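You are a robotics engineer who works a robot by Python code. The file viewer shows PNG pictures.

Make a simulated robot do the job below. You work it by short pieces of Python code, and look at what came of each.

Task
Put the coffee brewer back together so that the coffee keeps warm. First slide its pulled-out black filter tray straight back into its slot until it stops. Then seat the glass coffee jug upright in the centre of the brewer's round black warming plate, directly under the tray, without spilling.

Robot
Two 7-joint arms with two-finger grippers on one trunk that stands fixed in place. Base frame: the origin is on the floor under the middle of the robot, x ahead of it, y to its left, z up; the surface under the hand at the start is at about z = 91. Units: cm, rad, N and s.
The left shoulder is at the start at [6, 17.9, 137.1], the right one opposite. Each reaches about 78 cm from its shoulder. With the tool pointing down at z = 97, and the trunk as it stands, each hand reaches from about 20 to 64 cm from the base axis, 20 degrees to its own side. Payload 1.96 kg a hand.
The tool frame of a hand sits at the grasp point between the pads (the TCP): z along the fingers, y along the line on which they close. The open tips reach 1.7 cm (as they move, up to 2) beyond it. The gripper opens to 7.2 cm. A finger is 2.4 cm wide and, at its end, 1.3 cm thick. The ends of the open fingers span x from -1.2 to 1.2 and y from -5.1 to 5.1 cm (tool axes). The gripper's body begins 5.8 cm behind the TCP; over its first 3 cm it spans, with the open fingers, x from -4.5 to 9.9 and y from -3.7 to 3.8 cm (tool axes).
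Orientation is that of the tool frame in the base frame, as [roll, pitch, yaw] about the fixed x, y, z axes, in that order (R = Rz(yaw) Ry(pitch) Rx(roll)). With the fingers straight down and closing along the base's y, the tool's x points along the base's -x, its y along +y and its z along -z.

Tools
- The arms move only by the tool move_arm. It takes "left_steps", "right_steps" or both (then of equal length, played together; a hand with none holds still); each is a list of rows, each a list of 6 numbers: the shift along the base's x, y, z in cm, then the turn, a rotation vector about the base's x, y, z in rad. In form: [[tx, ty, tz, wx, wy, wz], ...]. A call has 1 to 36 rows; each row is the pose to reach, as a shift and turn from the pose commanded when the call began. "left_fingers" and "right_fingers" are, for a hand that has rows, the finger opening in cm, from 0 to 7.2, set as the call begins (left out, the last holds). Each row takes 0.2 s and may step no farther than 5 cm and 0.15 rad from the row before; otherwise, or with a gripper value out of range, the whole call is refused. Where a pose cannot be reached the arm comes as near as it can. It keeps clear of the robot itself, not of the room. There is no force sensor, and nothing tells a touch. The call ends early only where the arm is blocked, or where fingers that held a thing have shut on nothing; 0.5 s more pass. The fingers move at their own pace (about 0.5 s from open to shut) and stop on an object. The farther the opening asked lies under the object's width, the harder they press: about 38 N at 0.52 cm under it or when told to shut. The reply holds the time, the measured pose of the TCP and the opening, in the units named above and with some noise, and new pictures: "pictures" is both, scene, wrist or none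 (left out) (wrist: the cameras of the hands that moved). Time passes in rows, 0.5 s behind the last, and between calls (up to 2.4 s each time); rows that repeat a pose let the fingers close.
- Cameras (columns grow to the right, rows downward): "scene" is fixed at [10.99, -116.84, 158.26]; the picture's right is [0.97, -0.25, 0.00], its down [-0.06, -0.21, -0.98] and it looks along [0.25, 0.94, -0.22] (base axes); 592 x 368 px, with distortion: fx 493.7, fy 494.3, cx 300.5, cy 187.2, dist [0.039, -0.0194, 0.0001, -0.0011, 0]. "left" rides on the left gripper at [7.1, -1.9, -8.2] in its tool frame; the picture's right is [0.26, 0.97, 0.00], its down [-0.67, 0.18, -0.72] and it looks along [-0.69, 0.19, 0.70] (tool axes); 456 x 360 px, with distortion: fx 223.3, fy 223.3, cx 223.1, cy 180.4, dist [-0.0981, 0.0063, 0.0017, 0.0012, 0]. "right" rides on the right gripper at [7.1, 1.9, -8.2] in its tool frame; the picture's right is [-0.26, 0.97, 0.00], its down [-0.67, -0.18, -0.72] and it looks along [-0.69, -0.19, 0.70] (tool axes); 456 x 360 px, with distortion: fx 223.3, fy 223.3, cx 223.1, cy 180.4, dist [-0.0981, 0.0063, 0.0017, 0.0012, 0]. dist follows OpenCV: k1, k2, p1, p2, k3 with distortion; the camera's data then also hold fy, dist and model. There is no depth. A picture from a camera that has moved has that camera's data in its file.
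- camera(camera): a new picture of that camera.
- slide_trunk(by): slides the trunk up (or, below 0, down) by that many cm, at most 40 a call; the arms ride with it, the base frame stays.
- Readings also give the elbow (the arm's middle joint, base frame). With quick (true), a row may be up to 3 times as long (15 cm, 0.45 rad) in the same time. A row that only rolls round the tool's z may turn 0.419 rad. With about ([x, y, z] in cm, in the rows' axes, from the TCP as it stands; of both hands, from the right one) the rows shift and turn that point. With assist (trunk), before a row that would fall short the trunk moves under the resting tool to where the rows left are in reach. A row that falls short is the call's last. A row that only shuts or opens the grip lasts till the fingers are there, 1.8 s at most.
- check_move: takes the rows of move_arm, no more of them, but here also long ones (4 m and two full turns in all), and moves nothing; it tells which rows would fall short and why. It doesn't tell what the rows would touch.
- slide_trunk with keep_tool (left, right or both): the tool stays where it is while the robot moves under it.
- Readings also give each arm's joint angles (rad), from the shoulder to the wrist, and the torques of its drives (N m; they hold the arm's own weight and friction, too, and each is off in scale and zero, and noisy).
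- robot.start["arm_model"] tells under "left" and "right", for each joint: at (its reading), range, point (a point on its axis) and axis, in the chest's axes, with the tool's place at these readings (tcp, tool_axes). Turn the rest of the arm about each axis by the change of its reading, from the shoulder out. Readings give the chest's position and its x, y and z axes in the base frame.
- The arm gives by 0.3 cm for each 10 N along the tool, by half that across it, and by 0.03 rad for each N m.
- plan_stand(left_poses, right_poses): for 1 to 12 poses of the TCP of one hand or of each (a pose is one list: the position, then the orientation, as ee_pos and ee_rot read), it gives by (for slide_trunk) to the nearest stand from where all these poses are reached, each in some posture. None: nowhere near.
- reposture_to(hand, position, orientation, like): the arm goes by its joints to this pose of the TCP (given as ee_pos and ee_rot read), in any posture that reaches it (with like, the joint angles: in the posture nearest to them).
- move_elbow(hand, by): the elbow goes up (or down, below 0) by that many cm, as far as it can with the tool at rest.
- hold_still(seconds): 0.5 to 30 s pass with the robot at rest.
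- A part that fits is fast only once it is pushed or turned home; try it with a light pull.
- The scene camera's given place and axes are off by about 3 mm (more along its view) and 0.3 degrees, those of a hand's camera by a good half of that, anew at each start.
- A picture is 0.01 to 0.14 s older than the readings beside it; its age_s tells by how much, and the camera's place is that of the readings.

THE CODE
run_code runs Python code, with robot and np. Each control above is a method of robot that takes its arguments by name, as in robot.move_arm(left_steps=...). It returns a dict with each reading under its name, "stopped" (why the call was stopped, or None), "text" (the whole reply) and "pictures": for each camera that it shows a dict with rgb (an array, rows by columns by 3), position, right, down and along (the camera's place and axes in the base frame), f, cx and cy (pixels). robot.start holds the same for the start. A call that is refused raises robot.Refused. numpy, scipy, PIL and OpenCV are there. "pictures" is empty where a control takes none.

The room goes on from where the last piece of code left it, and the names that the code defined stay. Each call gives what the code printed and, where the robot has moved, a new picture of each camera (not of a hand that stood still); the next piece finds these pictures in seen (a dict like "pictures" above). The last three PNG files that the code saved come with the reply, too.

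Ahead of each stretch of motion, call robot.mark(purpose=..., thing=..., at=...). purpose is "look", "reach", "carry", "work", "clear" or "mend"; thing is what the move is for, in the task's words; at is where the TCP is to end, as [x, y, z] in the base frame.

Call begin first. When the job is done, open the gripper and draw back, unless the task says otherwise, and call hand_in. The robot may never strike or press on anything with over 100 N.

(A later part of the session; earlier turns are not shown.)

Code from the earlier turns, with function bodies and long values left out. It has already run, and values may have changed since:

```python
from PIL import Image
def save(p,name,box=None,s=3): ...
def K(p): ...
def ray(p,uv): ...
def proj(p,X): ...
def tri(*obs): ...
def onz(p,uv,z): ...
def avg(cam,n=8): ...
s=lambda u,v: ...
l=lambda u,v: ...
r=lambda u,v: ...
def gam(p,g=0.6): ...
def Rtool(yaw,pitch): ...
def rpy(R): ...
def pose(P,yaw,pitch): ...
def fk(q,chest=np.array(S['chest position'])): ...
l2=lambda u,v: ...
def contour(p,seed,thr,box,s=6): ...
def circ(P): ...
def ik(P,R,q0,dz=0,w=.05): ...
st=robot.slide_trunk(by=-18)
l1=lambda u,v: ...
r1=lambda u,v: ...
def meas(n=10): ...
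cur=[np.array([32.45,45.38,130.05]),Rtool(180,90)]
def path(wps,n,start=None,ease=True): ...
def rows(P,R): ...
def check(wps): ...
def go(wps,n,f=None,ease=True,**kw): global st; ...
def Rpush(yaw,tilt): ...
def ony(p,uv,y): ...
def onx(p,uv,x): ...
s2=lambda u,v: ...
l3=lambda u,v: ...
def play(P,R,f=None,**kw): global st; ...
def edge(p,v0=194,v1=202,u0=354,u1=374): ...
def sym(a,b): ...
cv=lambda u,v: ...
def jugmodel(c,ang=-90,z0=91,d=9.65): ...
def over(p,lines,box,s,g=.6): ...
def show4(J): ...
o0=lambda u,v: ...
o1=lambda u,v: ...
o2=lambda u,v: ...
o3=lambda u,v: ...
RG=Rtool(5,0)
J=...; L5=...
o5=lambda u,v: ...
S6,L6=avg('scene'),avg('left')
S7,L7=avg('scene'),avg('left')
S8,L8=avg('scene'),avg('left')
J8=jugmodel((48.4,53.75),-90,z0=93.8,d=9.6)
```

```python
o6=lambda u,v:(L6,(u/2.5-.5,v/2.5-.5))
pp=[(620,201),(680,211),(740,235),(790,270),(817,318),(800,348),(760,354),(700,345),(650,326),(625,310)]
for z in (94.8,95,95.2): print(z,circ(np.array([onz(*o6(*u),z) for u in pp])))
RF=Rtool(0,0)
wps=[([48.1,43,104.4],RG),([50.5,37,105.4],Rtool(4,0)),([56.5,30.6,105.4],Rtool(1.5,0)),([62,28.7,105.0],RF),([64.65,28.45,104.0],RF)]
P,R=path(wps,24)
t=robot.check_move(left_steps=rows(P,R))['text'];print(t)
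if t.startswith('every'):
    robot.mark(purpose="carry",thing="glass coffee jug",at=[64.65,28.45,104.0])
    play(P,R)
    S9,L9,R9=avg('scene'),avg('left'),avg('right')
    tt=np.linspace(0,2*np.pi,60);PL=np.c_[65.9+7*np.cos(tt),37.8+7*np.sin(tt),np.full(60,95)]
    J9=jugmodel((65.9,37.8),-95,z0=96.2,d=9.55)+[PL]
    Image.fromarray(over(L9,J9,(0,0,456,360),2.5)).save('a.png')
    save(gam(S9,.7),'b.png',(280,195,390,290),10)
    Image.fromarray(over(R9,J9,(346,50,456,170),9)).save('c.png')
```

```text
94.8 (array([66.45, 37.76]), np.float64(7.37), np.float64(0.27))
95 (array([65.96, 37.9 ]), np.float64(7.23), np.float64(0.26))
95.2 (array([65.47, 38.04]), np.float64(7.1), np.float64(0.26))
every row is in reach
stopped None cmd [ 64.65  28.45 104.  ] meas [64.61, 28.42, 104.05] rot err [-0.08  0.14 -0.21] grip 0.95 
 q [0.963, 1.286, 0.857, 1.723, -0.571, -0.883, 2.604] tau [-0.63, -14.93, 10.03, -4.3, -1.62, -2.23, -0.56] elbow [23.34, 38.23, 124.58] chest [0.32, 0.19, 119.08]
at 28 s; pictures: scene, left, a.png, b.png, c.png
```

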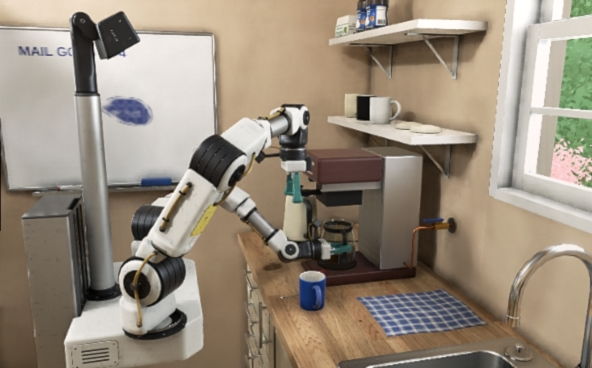

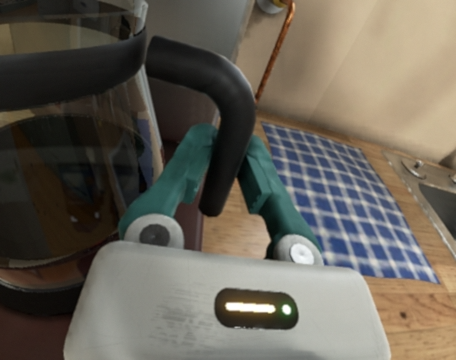

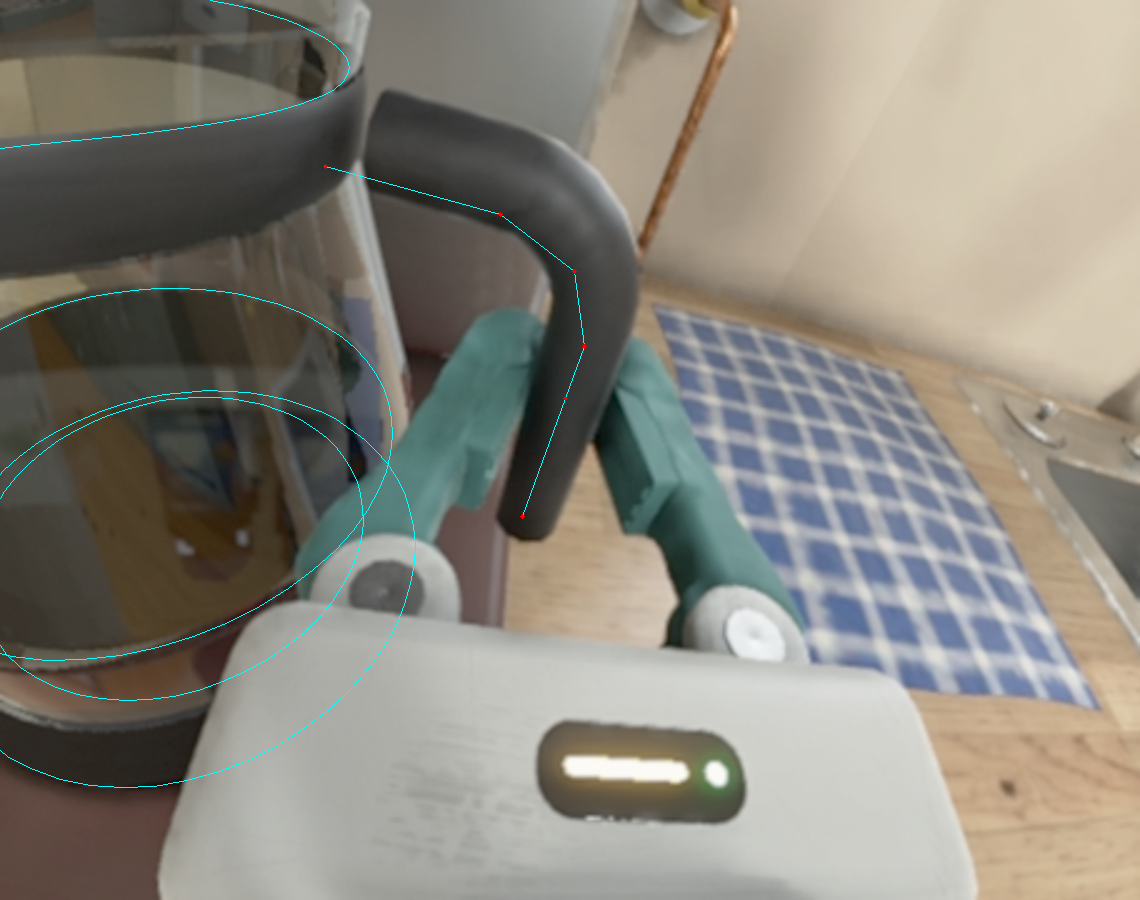

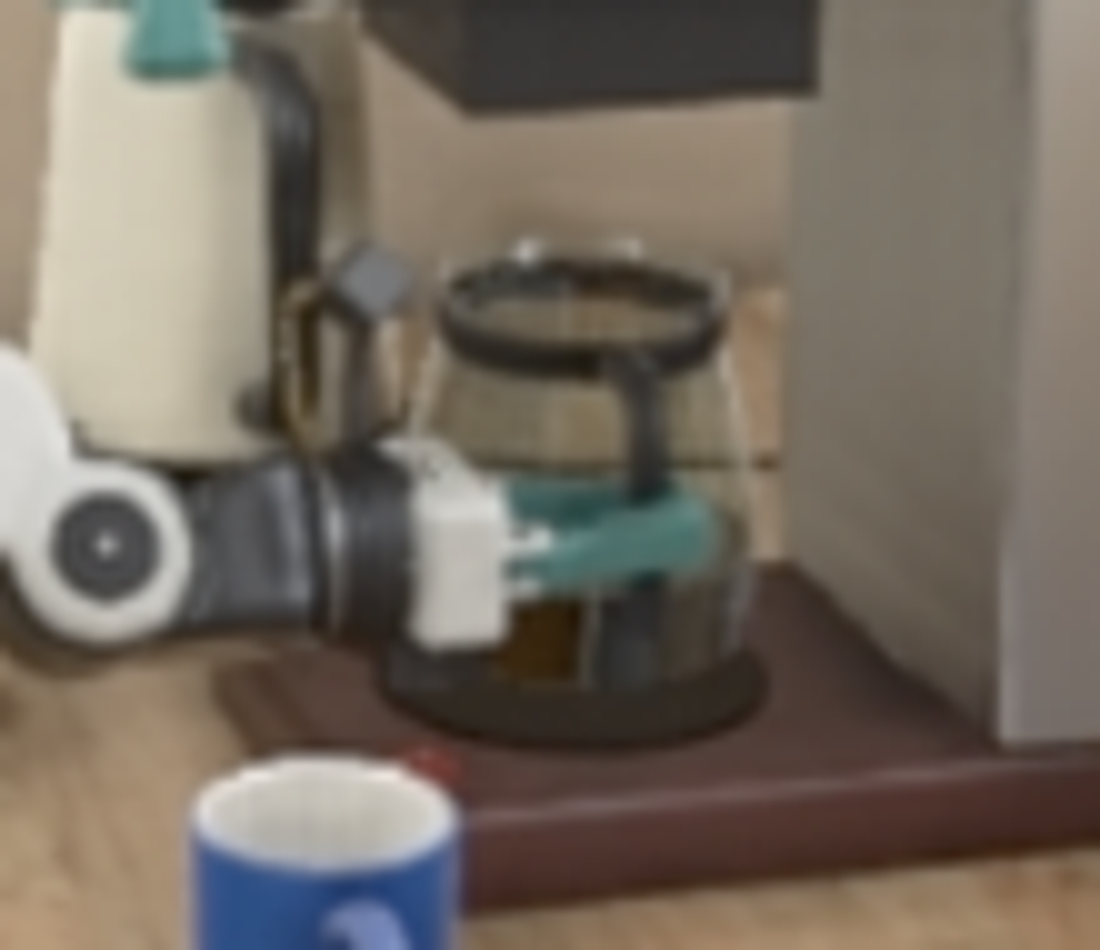

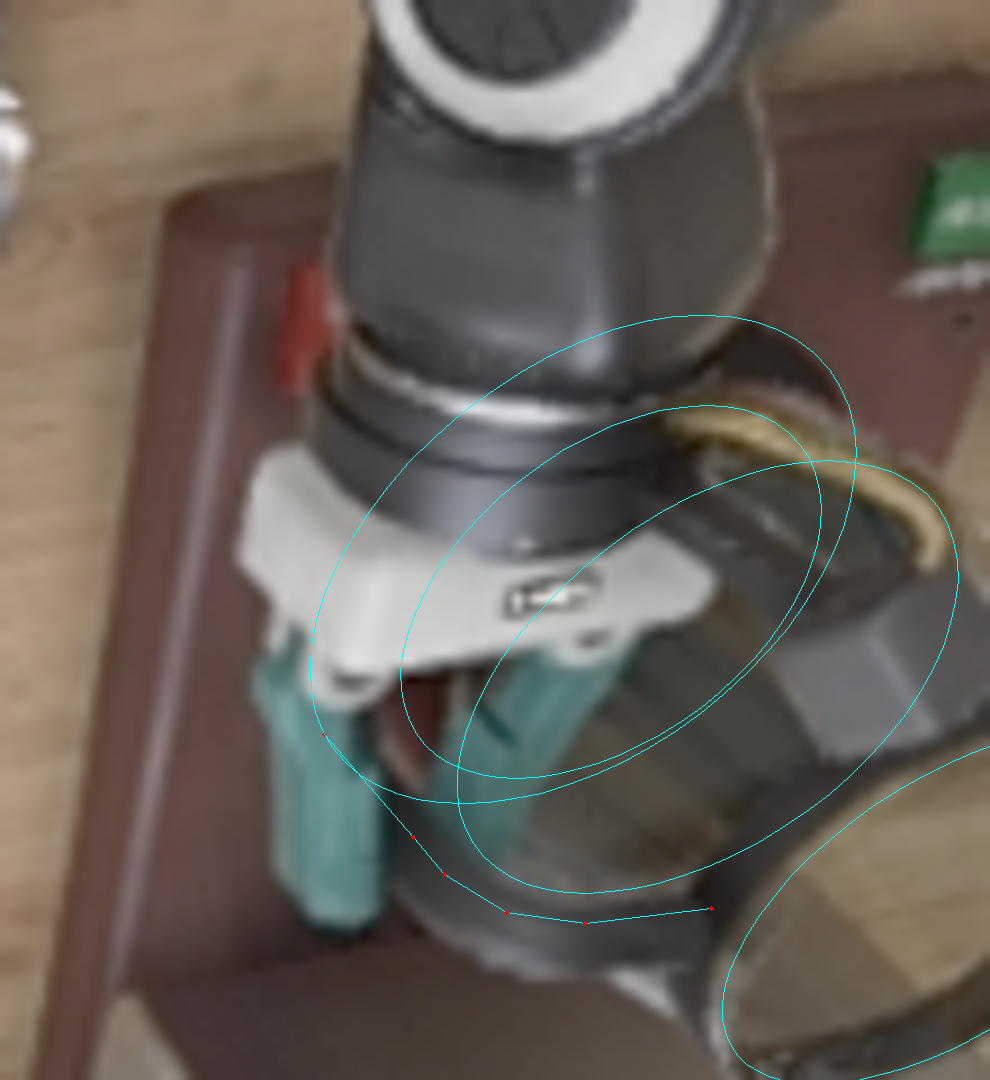

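```python
robot.mark(purpose="carry",thing="glass coffee jug",at=[64.6,28.45,102.55])
play([np.array([64.6,28.45,z]) for z in (103.5,103.0,102.7,102.55)],[RF]*4)
S10,L10=avg('scene'),avg('left')
J10=jugmodel((65.9,37.8),-95,z0=95,d=9.55)+[PL]
Image.fromarray(over(L10,J10,(0,0,456,360),2.5)).save('a.png')
save(gam(S10,.7),'b.png',(280,195,390,290),10)
```

```text
stopped None cmd [ 64.6   28.45 102.55] meas [64.47, 28.27, 103.05] rot err [ 0.4  -0.2  -0.14] grip 0.95 
 q [0.953, 1.321, 0.841, 1.702, -0.602, -0.901, 2.604] tau [0.13, -12.13, 6.63, -2.76, -0.73, -1.22, -0.34] elbow [23.42, 38.17, 123.45] chest [0.31, 0.08, 119.11]
at 29 s; pictures: scene, left, a.png, b.png
```

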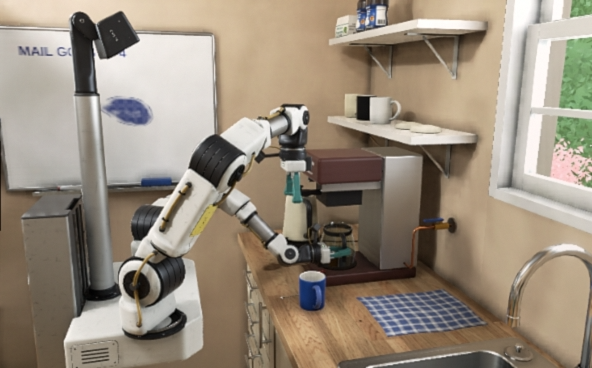

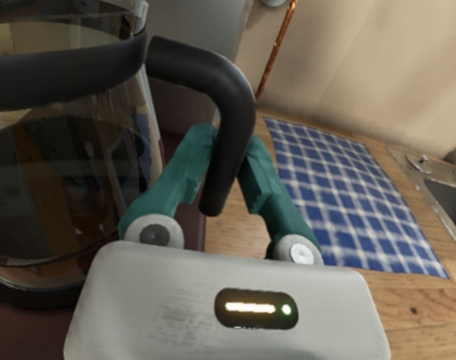

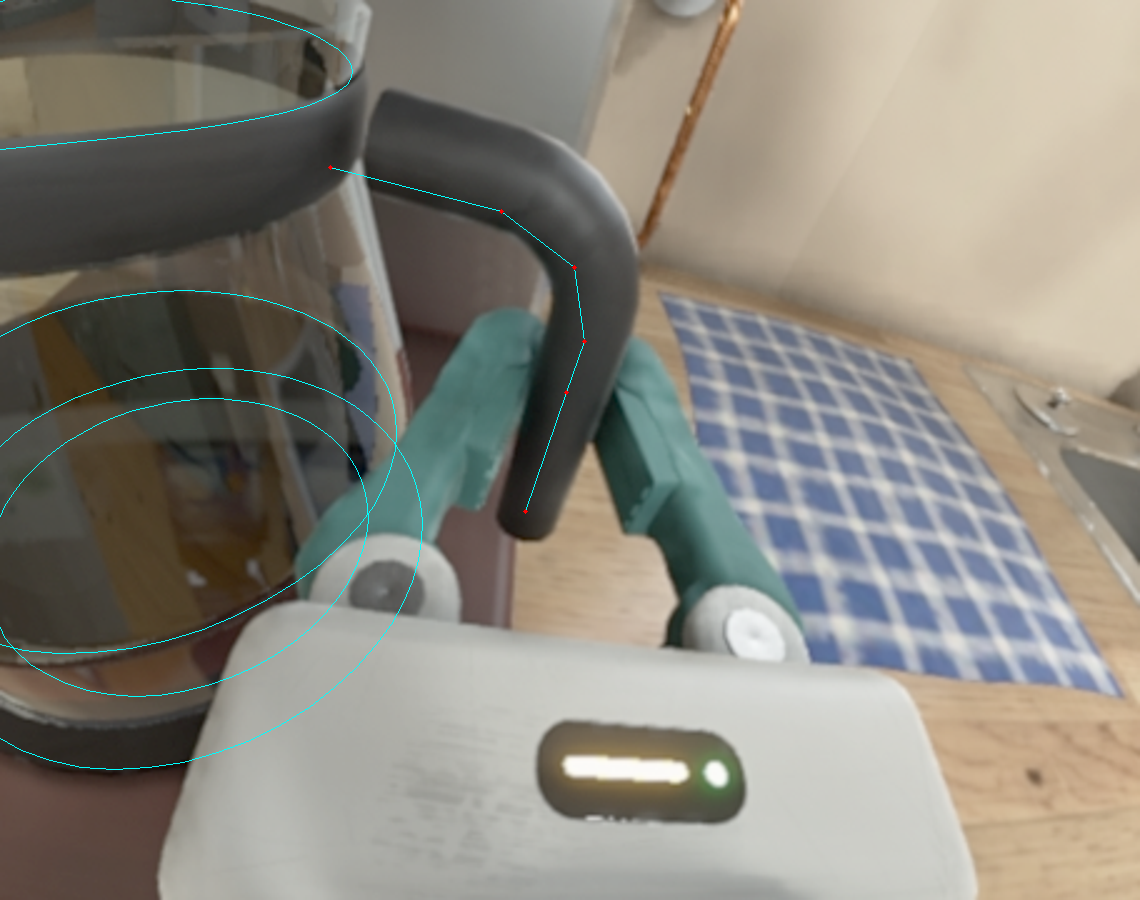

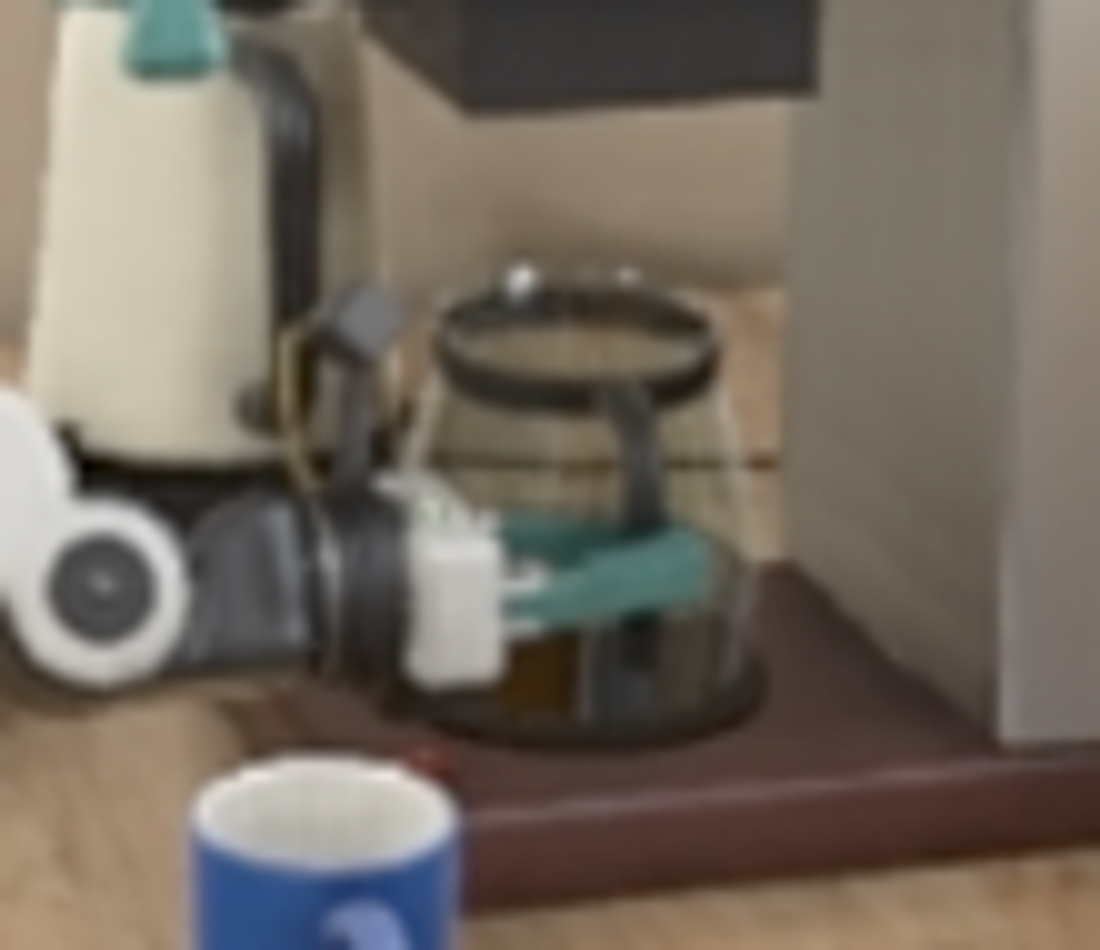

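```python
wps=[([59.5,28.35,103.0],RF),([54,28.3,105],RF),([47.5,29,107],Rtool(3,10))]
P,R=path(wps,12)
t=robot.check_move(left_steps=rows(P,R))['text'];print(t)
if t.startswith('every'):
    robot.mark(purpose="clear",thing="glass coffee jug",at=[47.5,29,107])
    play([cur[0]],[RF],f=3.1)
    if st['left_grip_width']>2.7: play(P,R)
    S11,L11,R11=avg('scene'),avg('left'),avg('right')
    print('tray rear edge',edge(S11))
    Image.fromarray(over(L11,J10,(0,0,456,360),2.5)).save('a.png')
    save(gam(S11,.7),'b.png',(270,150,420,320),6.5)
    Image.fromarray(over(R11,J10,(346,50,456,170),9)).save('c.png')
```

```text
every row is in reach
stopped None cmd [ 64.6   28.45 102.55] meas [64.33, 28.26, 102.65] rot err [-0.   -0.05 -0.15] grip 3.03 
 q [0.953, 1.328, 0.84, 1.698, -0.604, -0.899, 2.609] tau [0.03, -12.25, 7.13, -2.38, -0.44, -0.97, 0.0] elbow [23.57, 38.26, 123.49] chest [0.27, 0.06, 119.1]
stopped None cmd [ 47.5  29.  107. ] meas [47.34, 28.93, 107.12] rot err [ 0.11  0.13 -0.05] grip 3.03 
 q [1.401, 0.867, 0.932, 2.461, -0.44, -0.991, 2.569] tau [0.3, -7.3, 5.13, -1.82, -0.6, -1.0, 0.02] elbow [12.36, 38.83, 135.23] chest [0.25, 0.16, 119.2]
tray rear edge [ 71.11  31.9  119.34]
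at 33 s; pictures: scene, left, a.png, b.png, c.png
```

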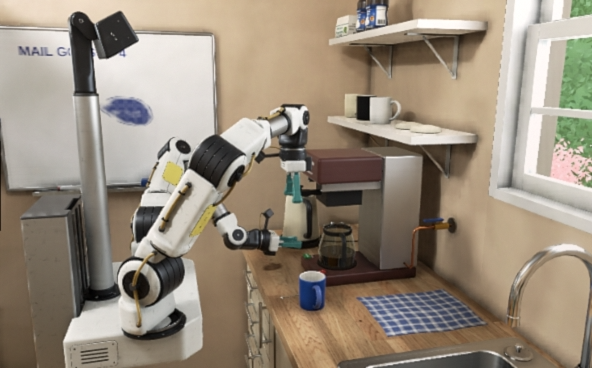

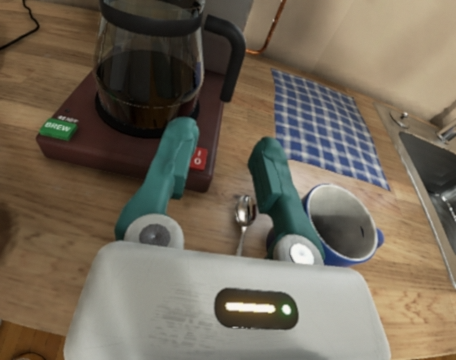

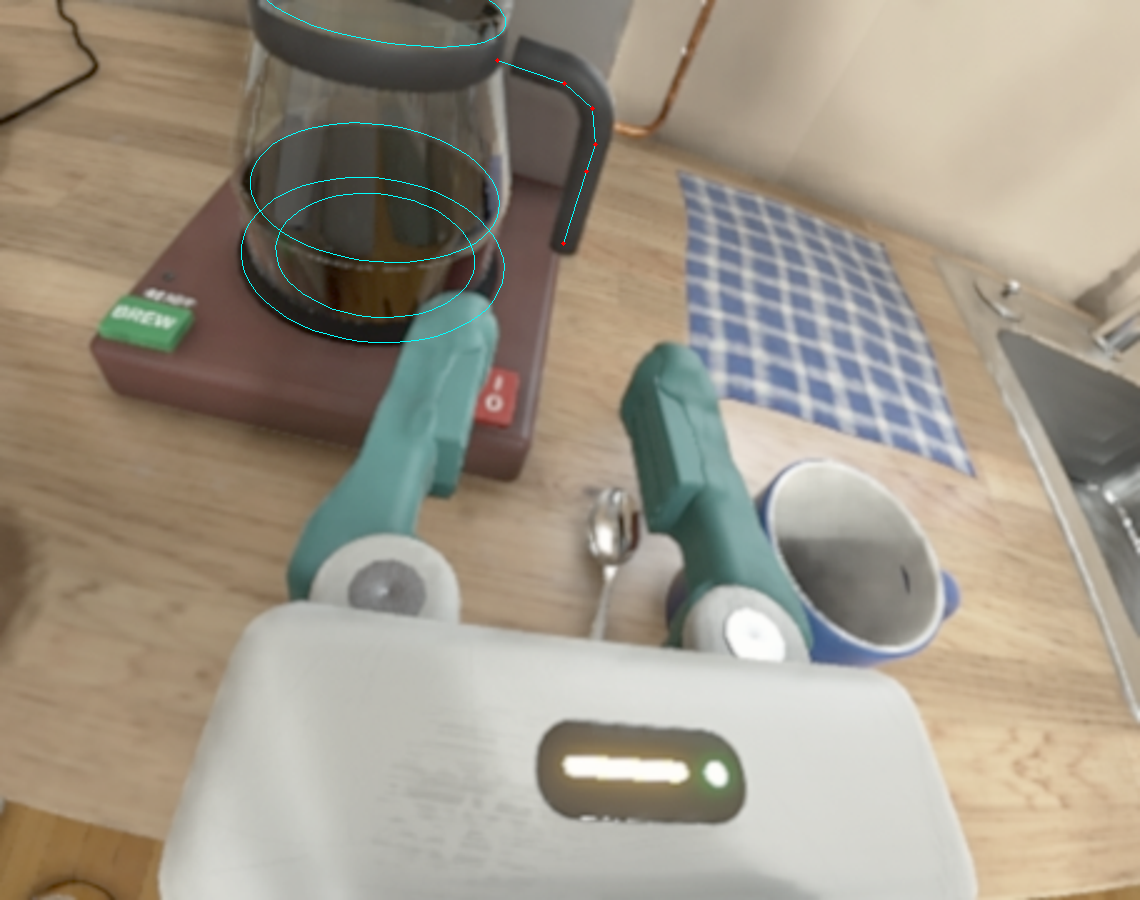

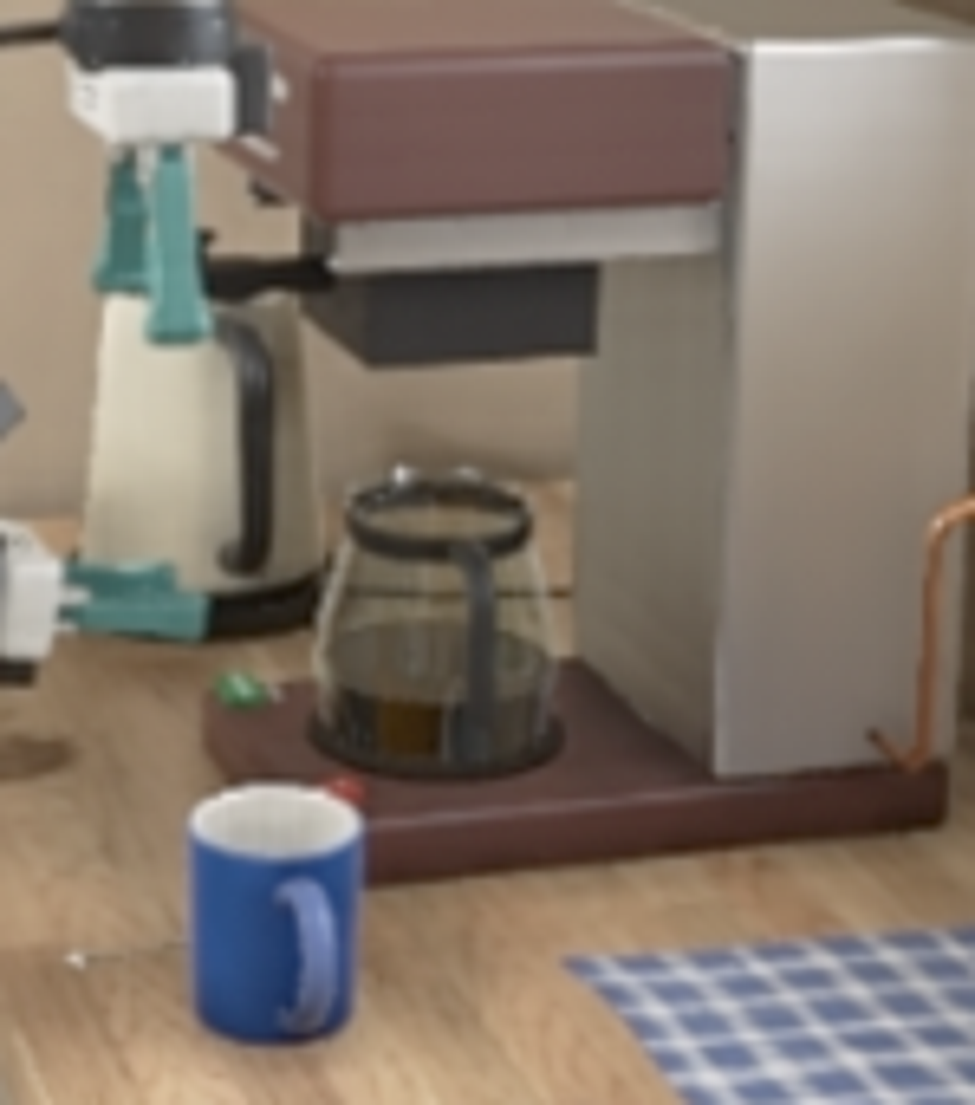

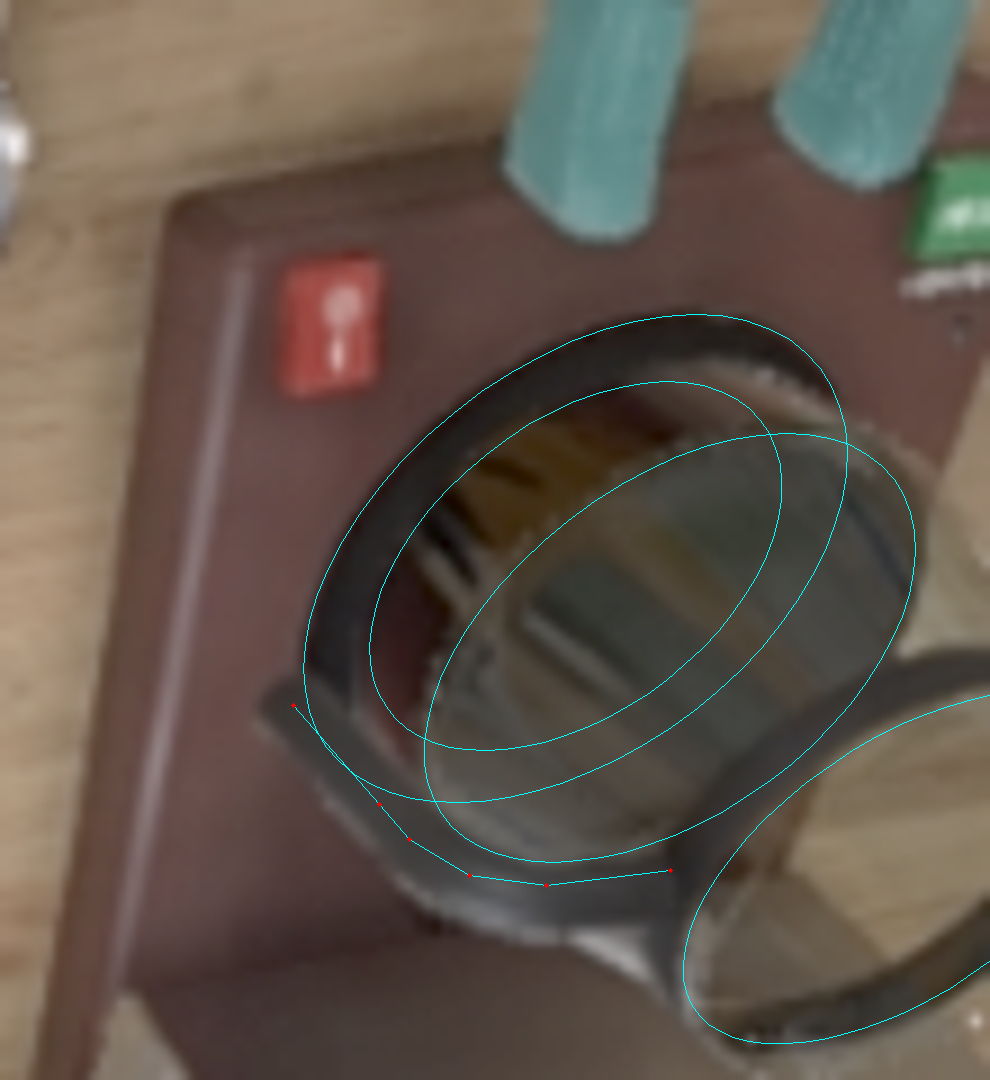

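Request:
hand_in()

```text
Handed in.
```

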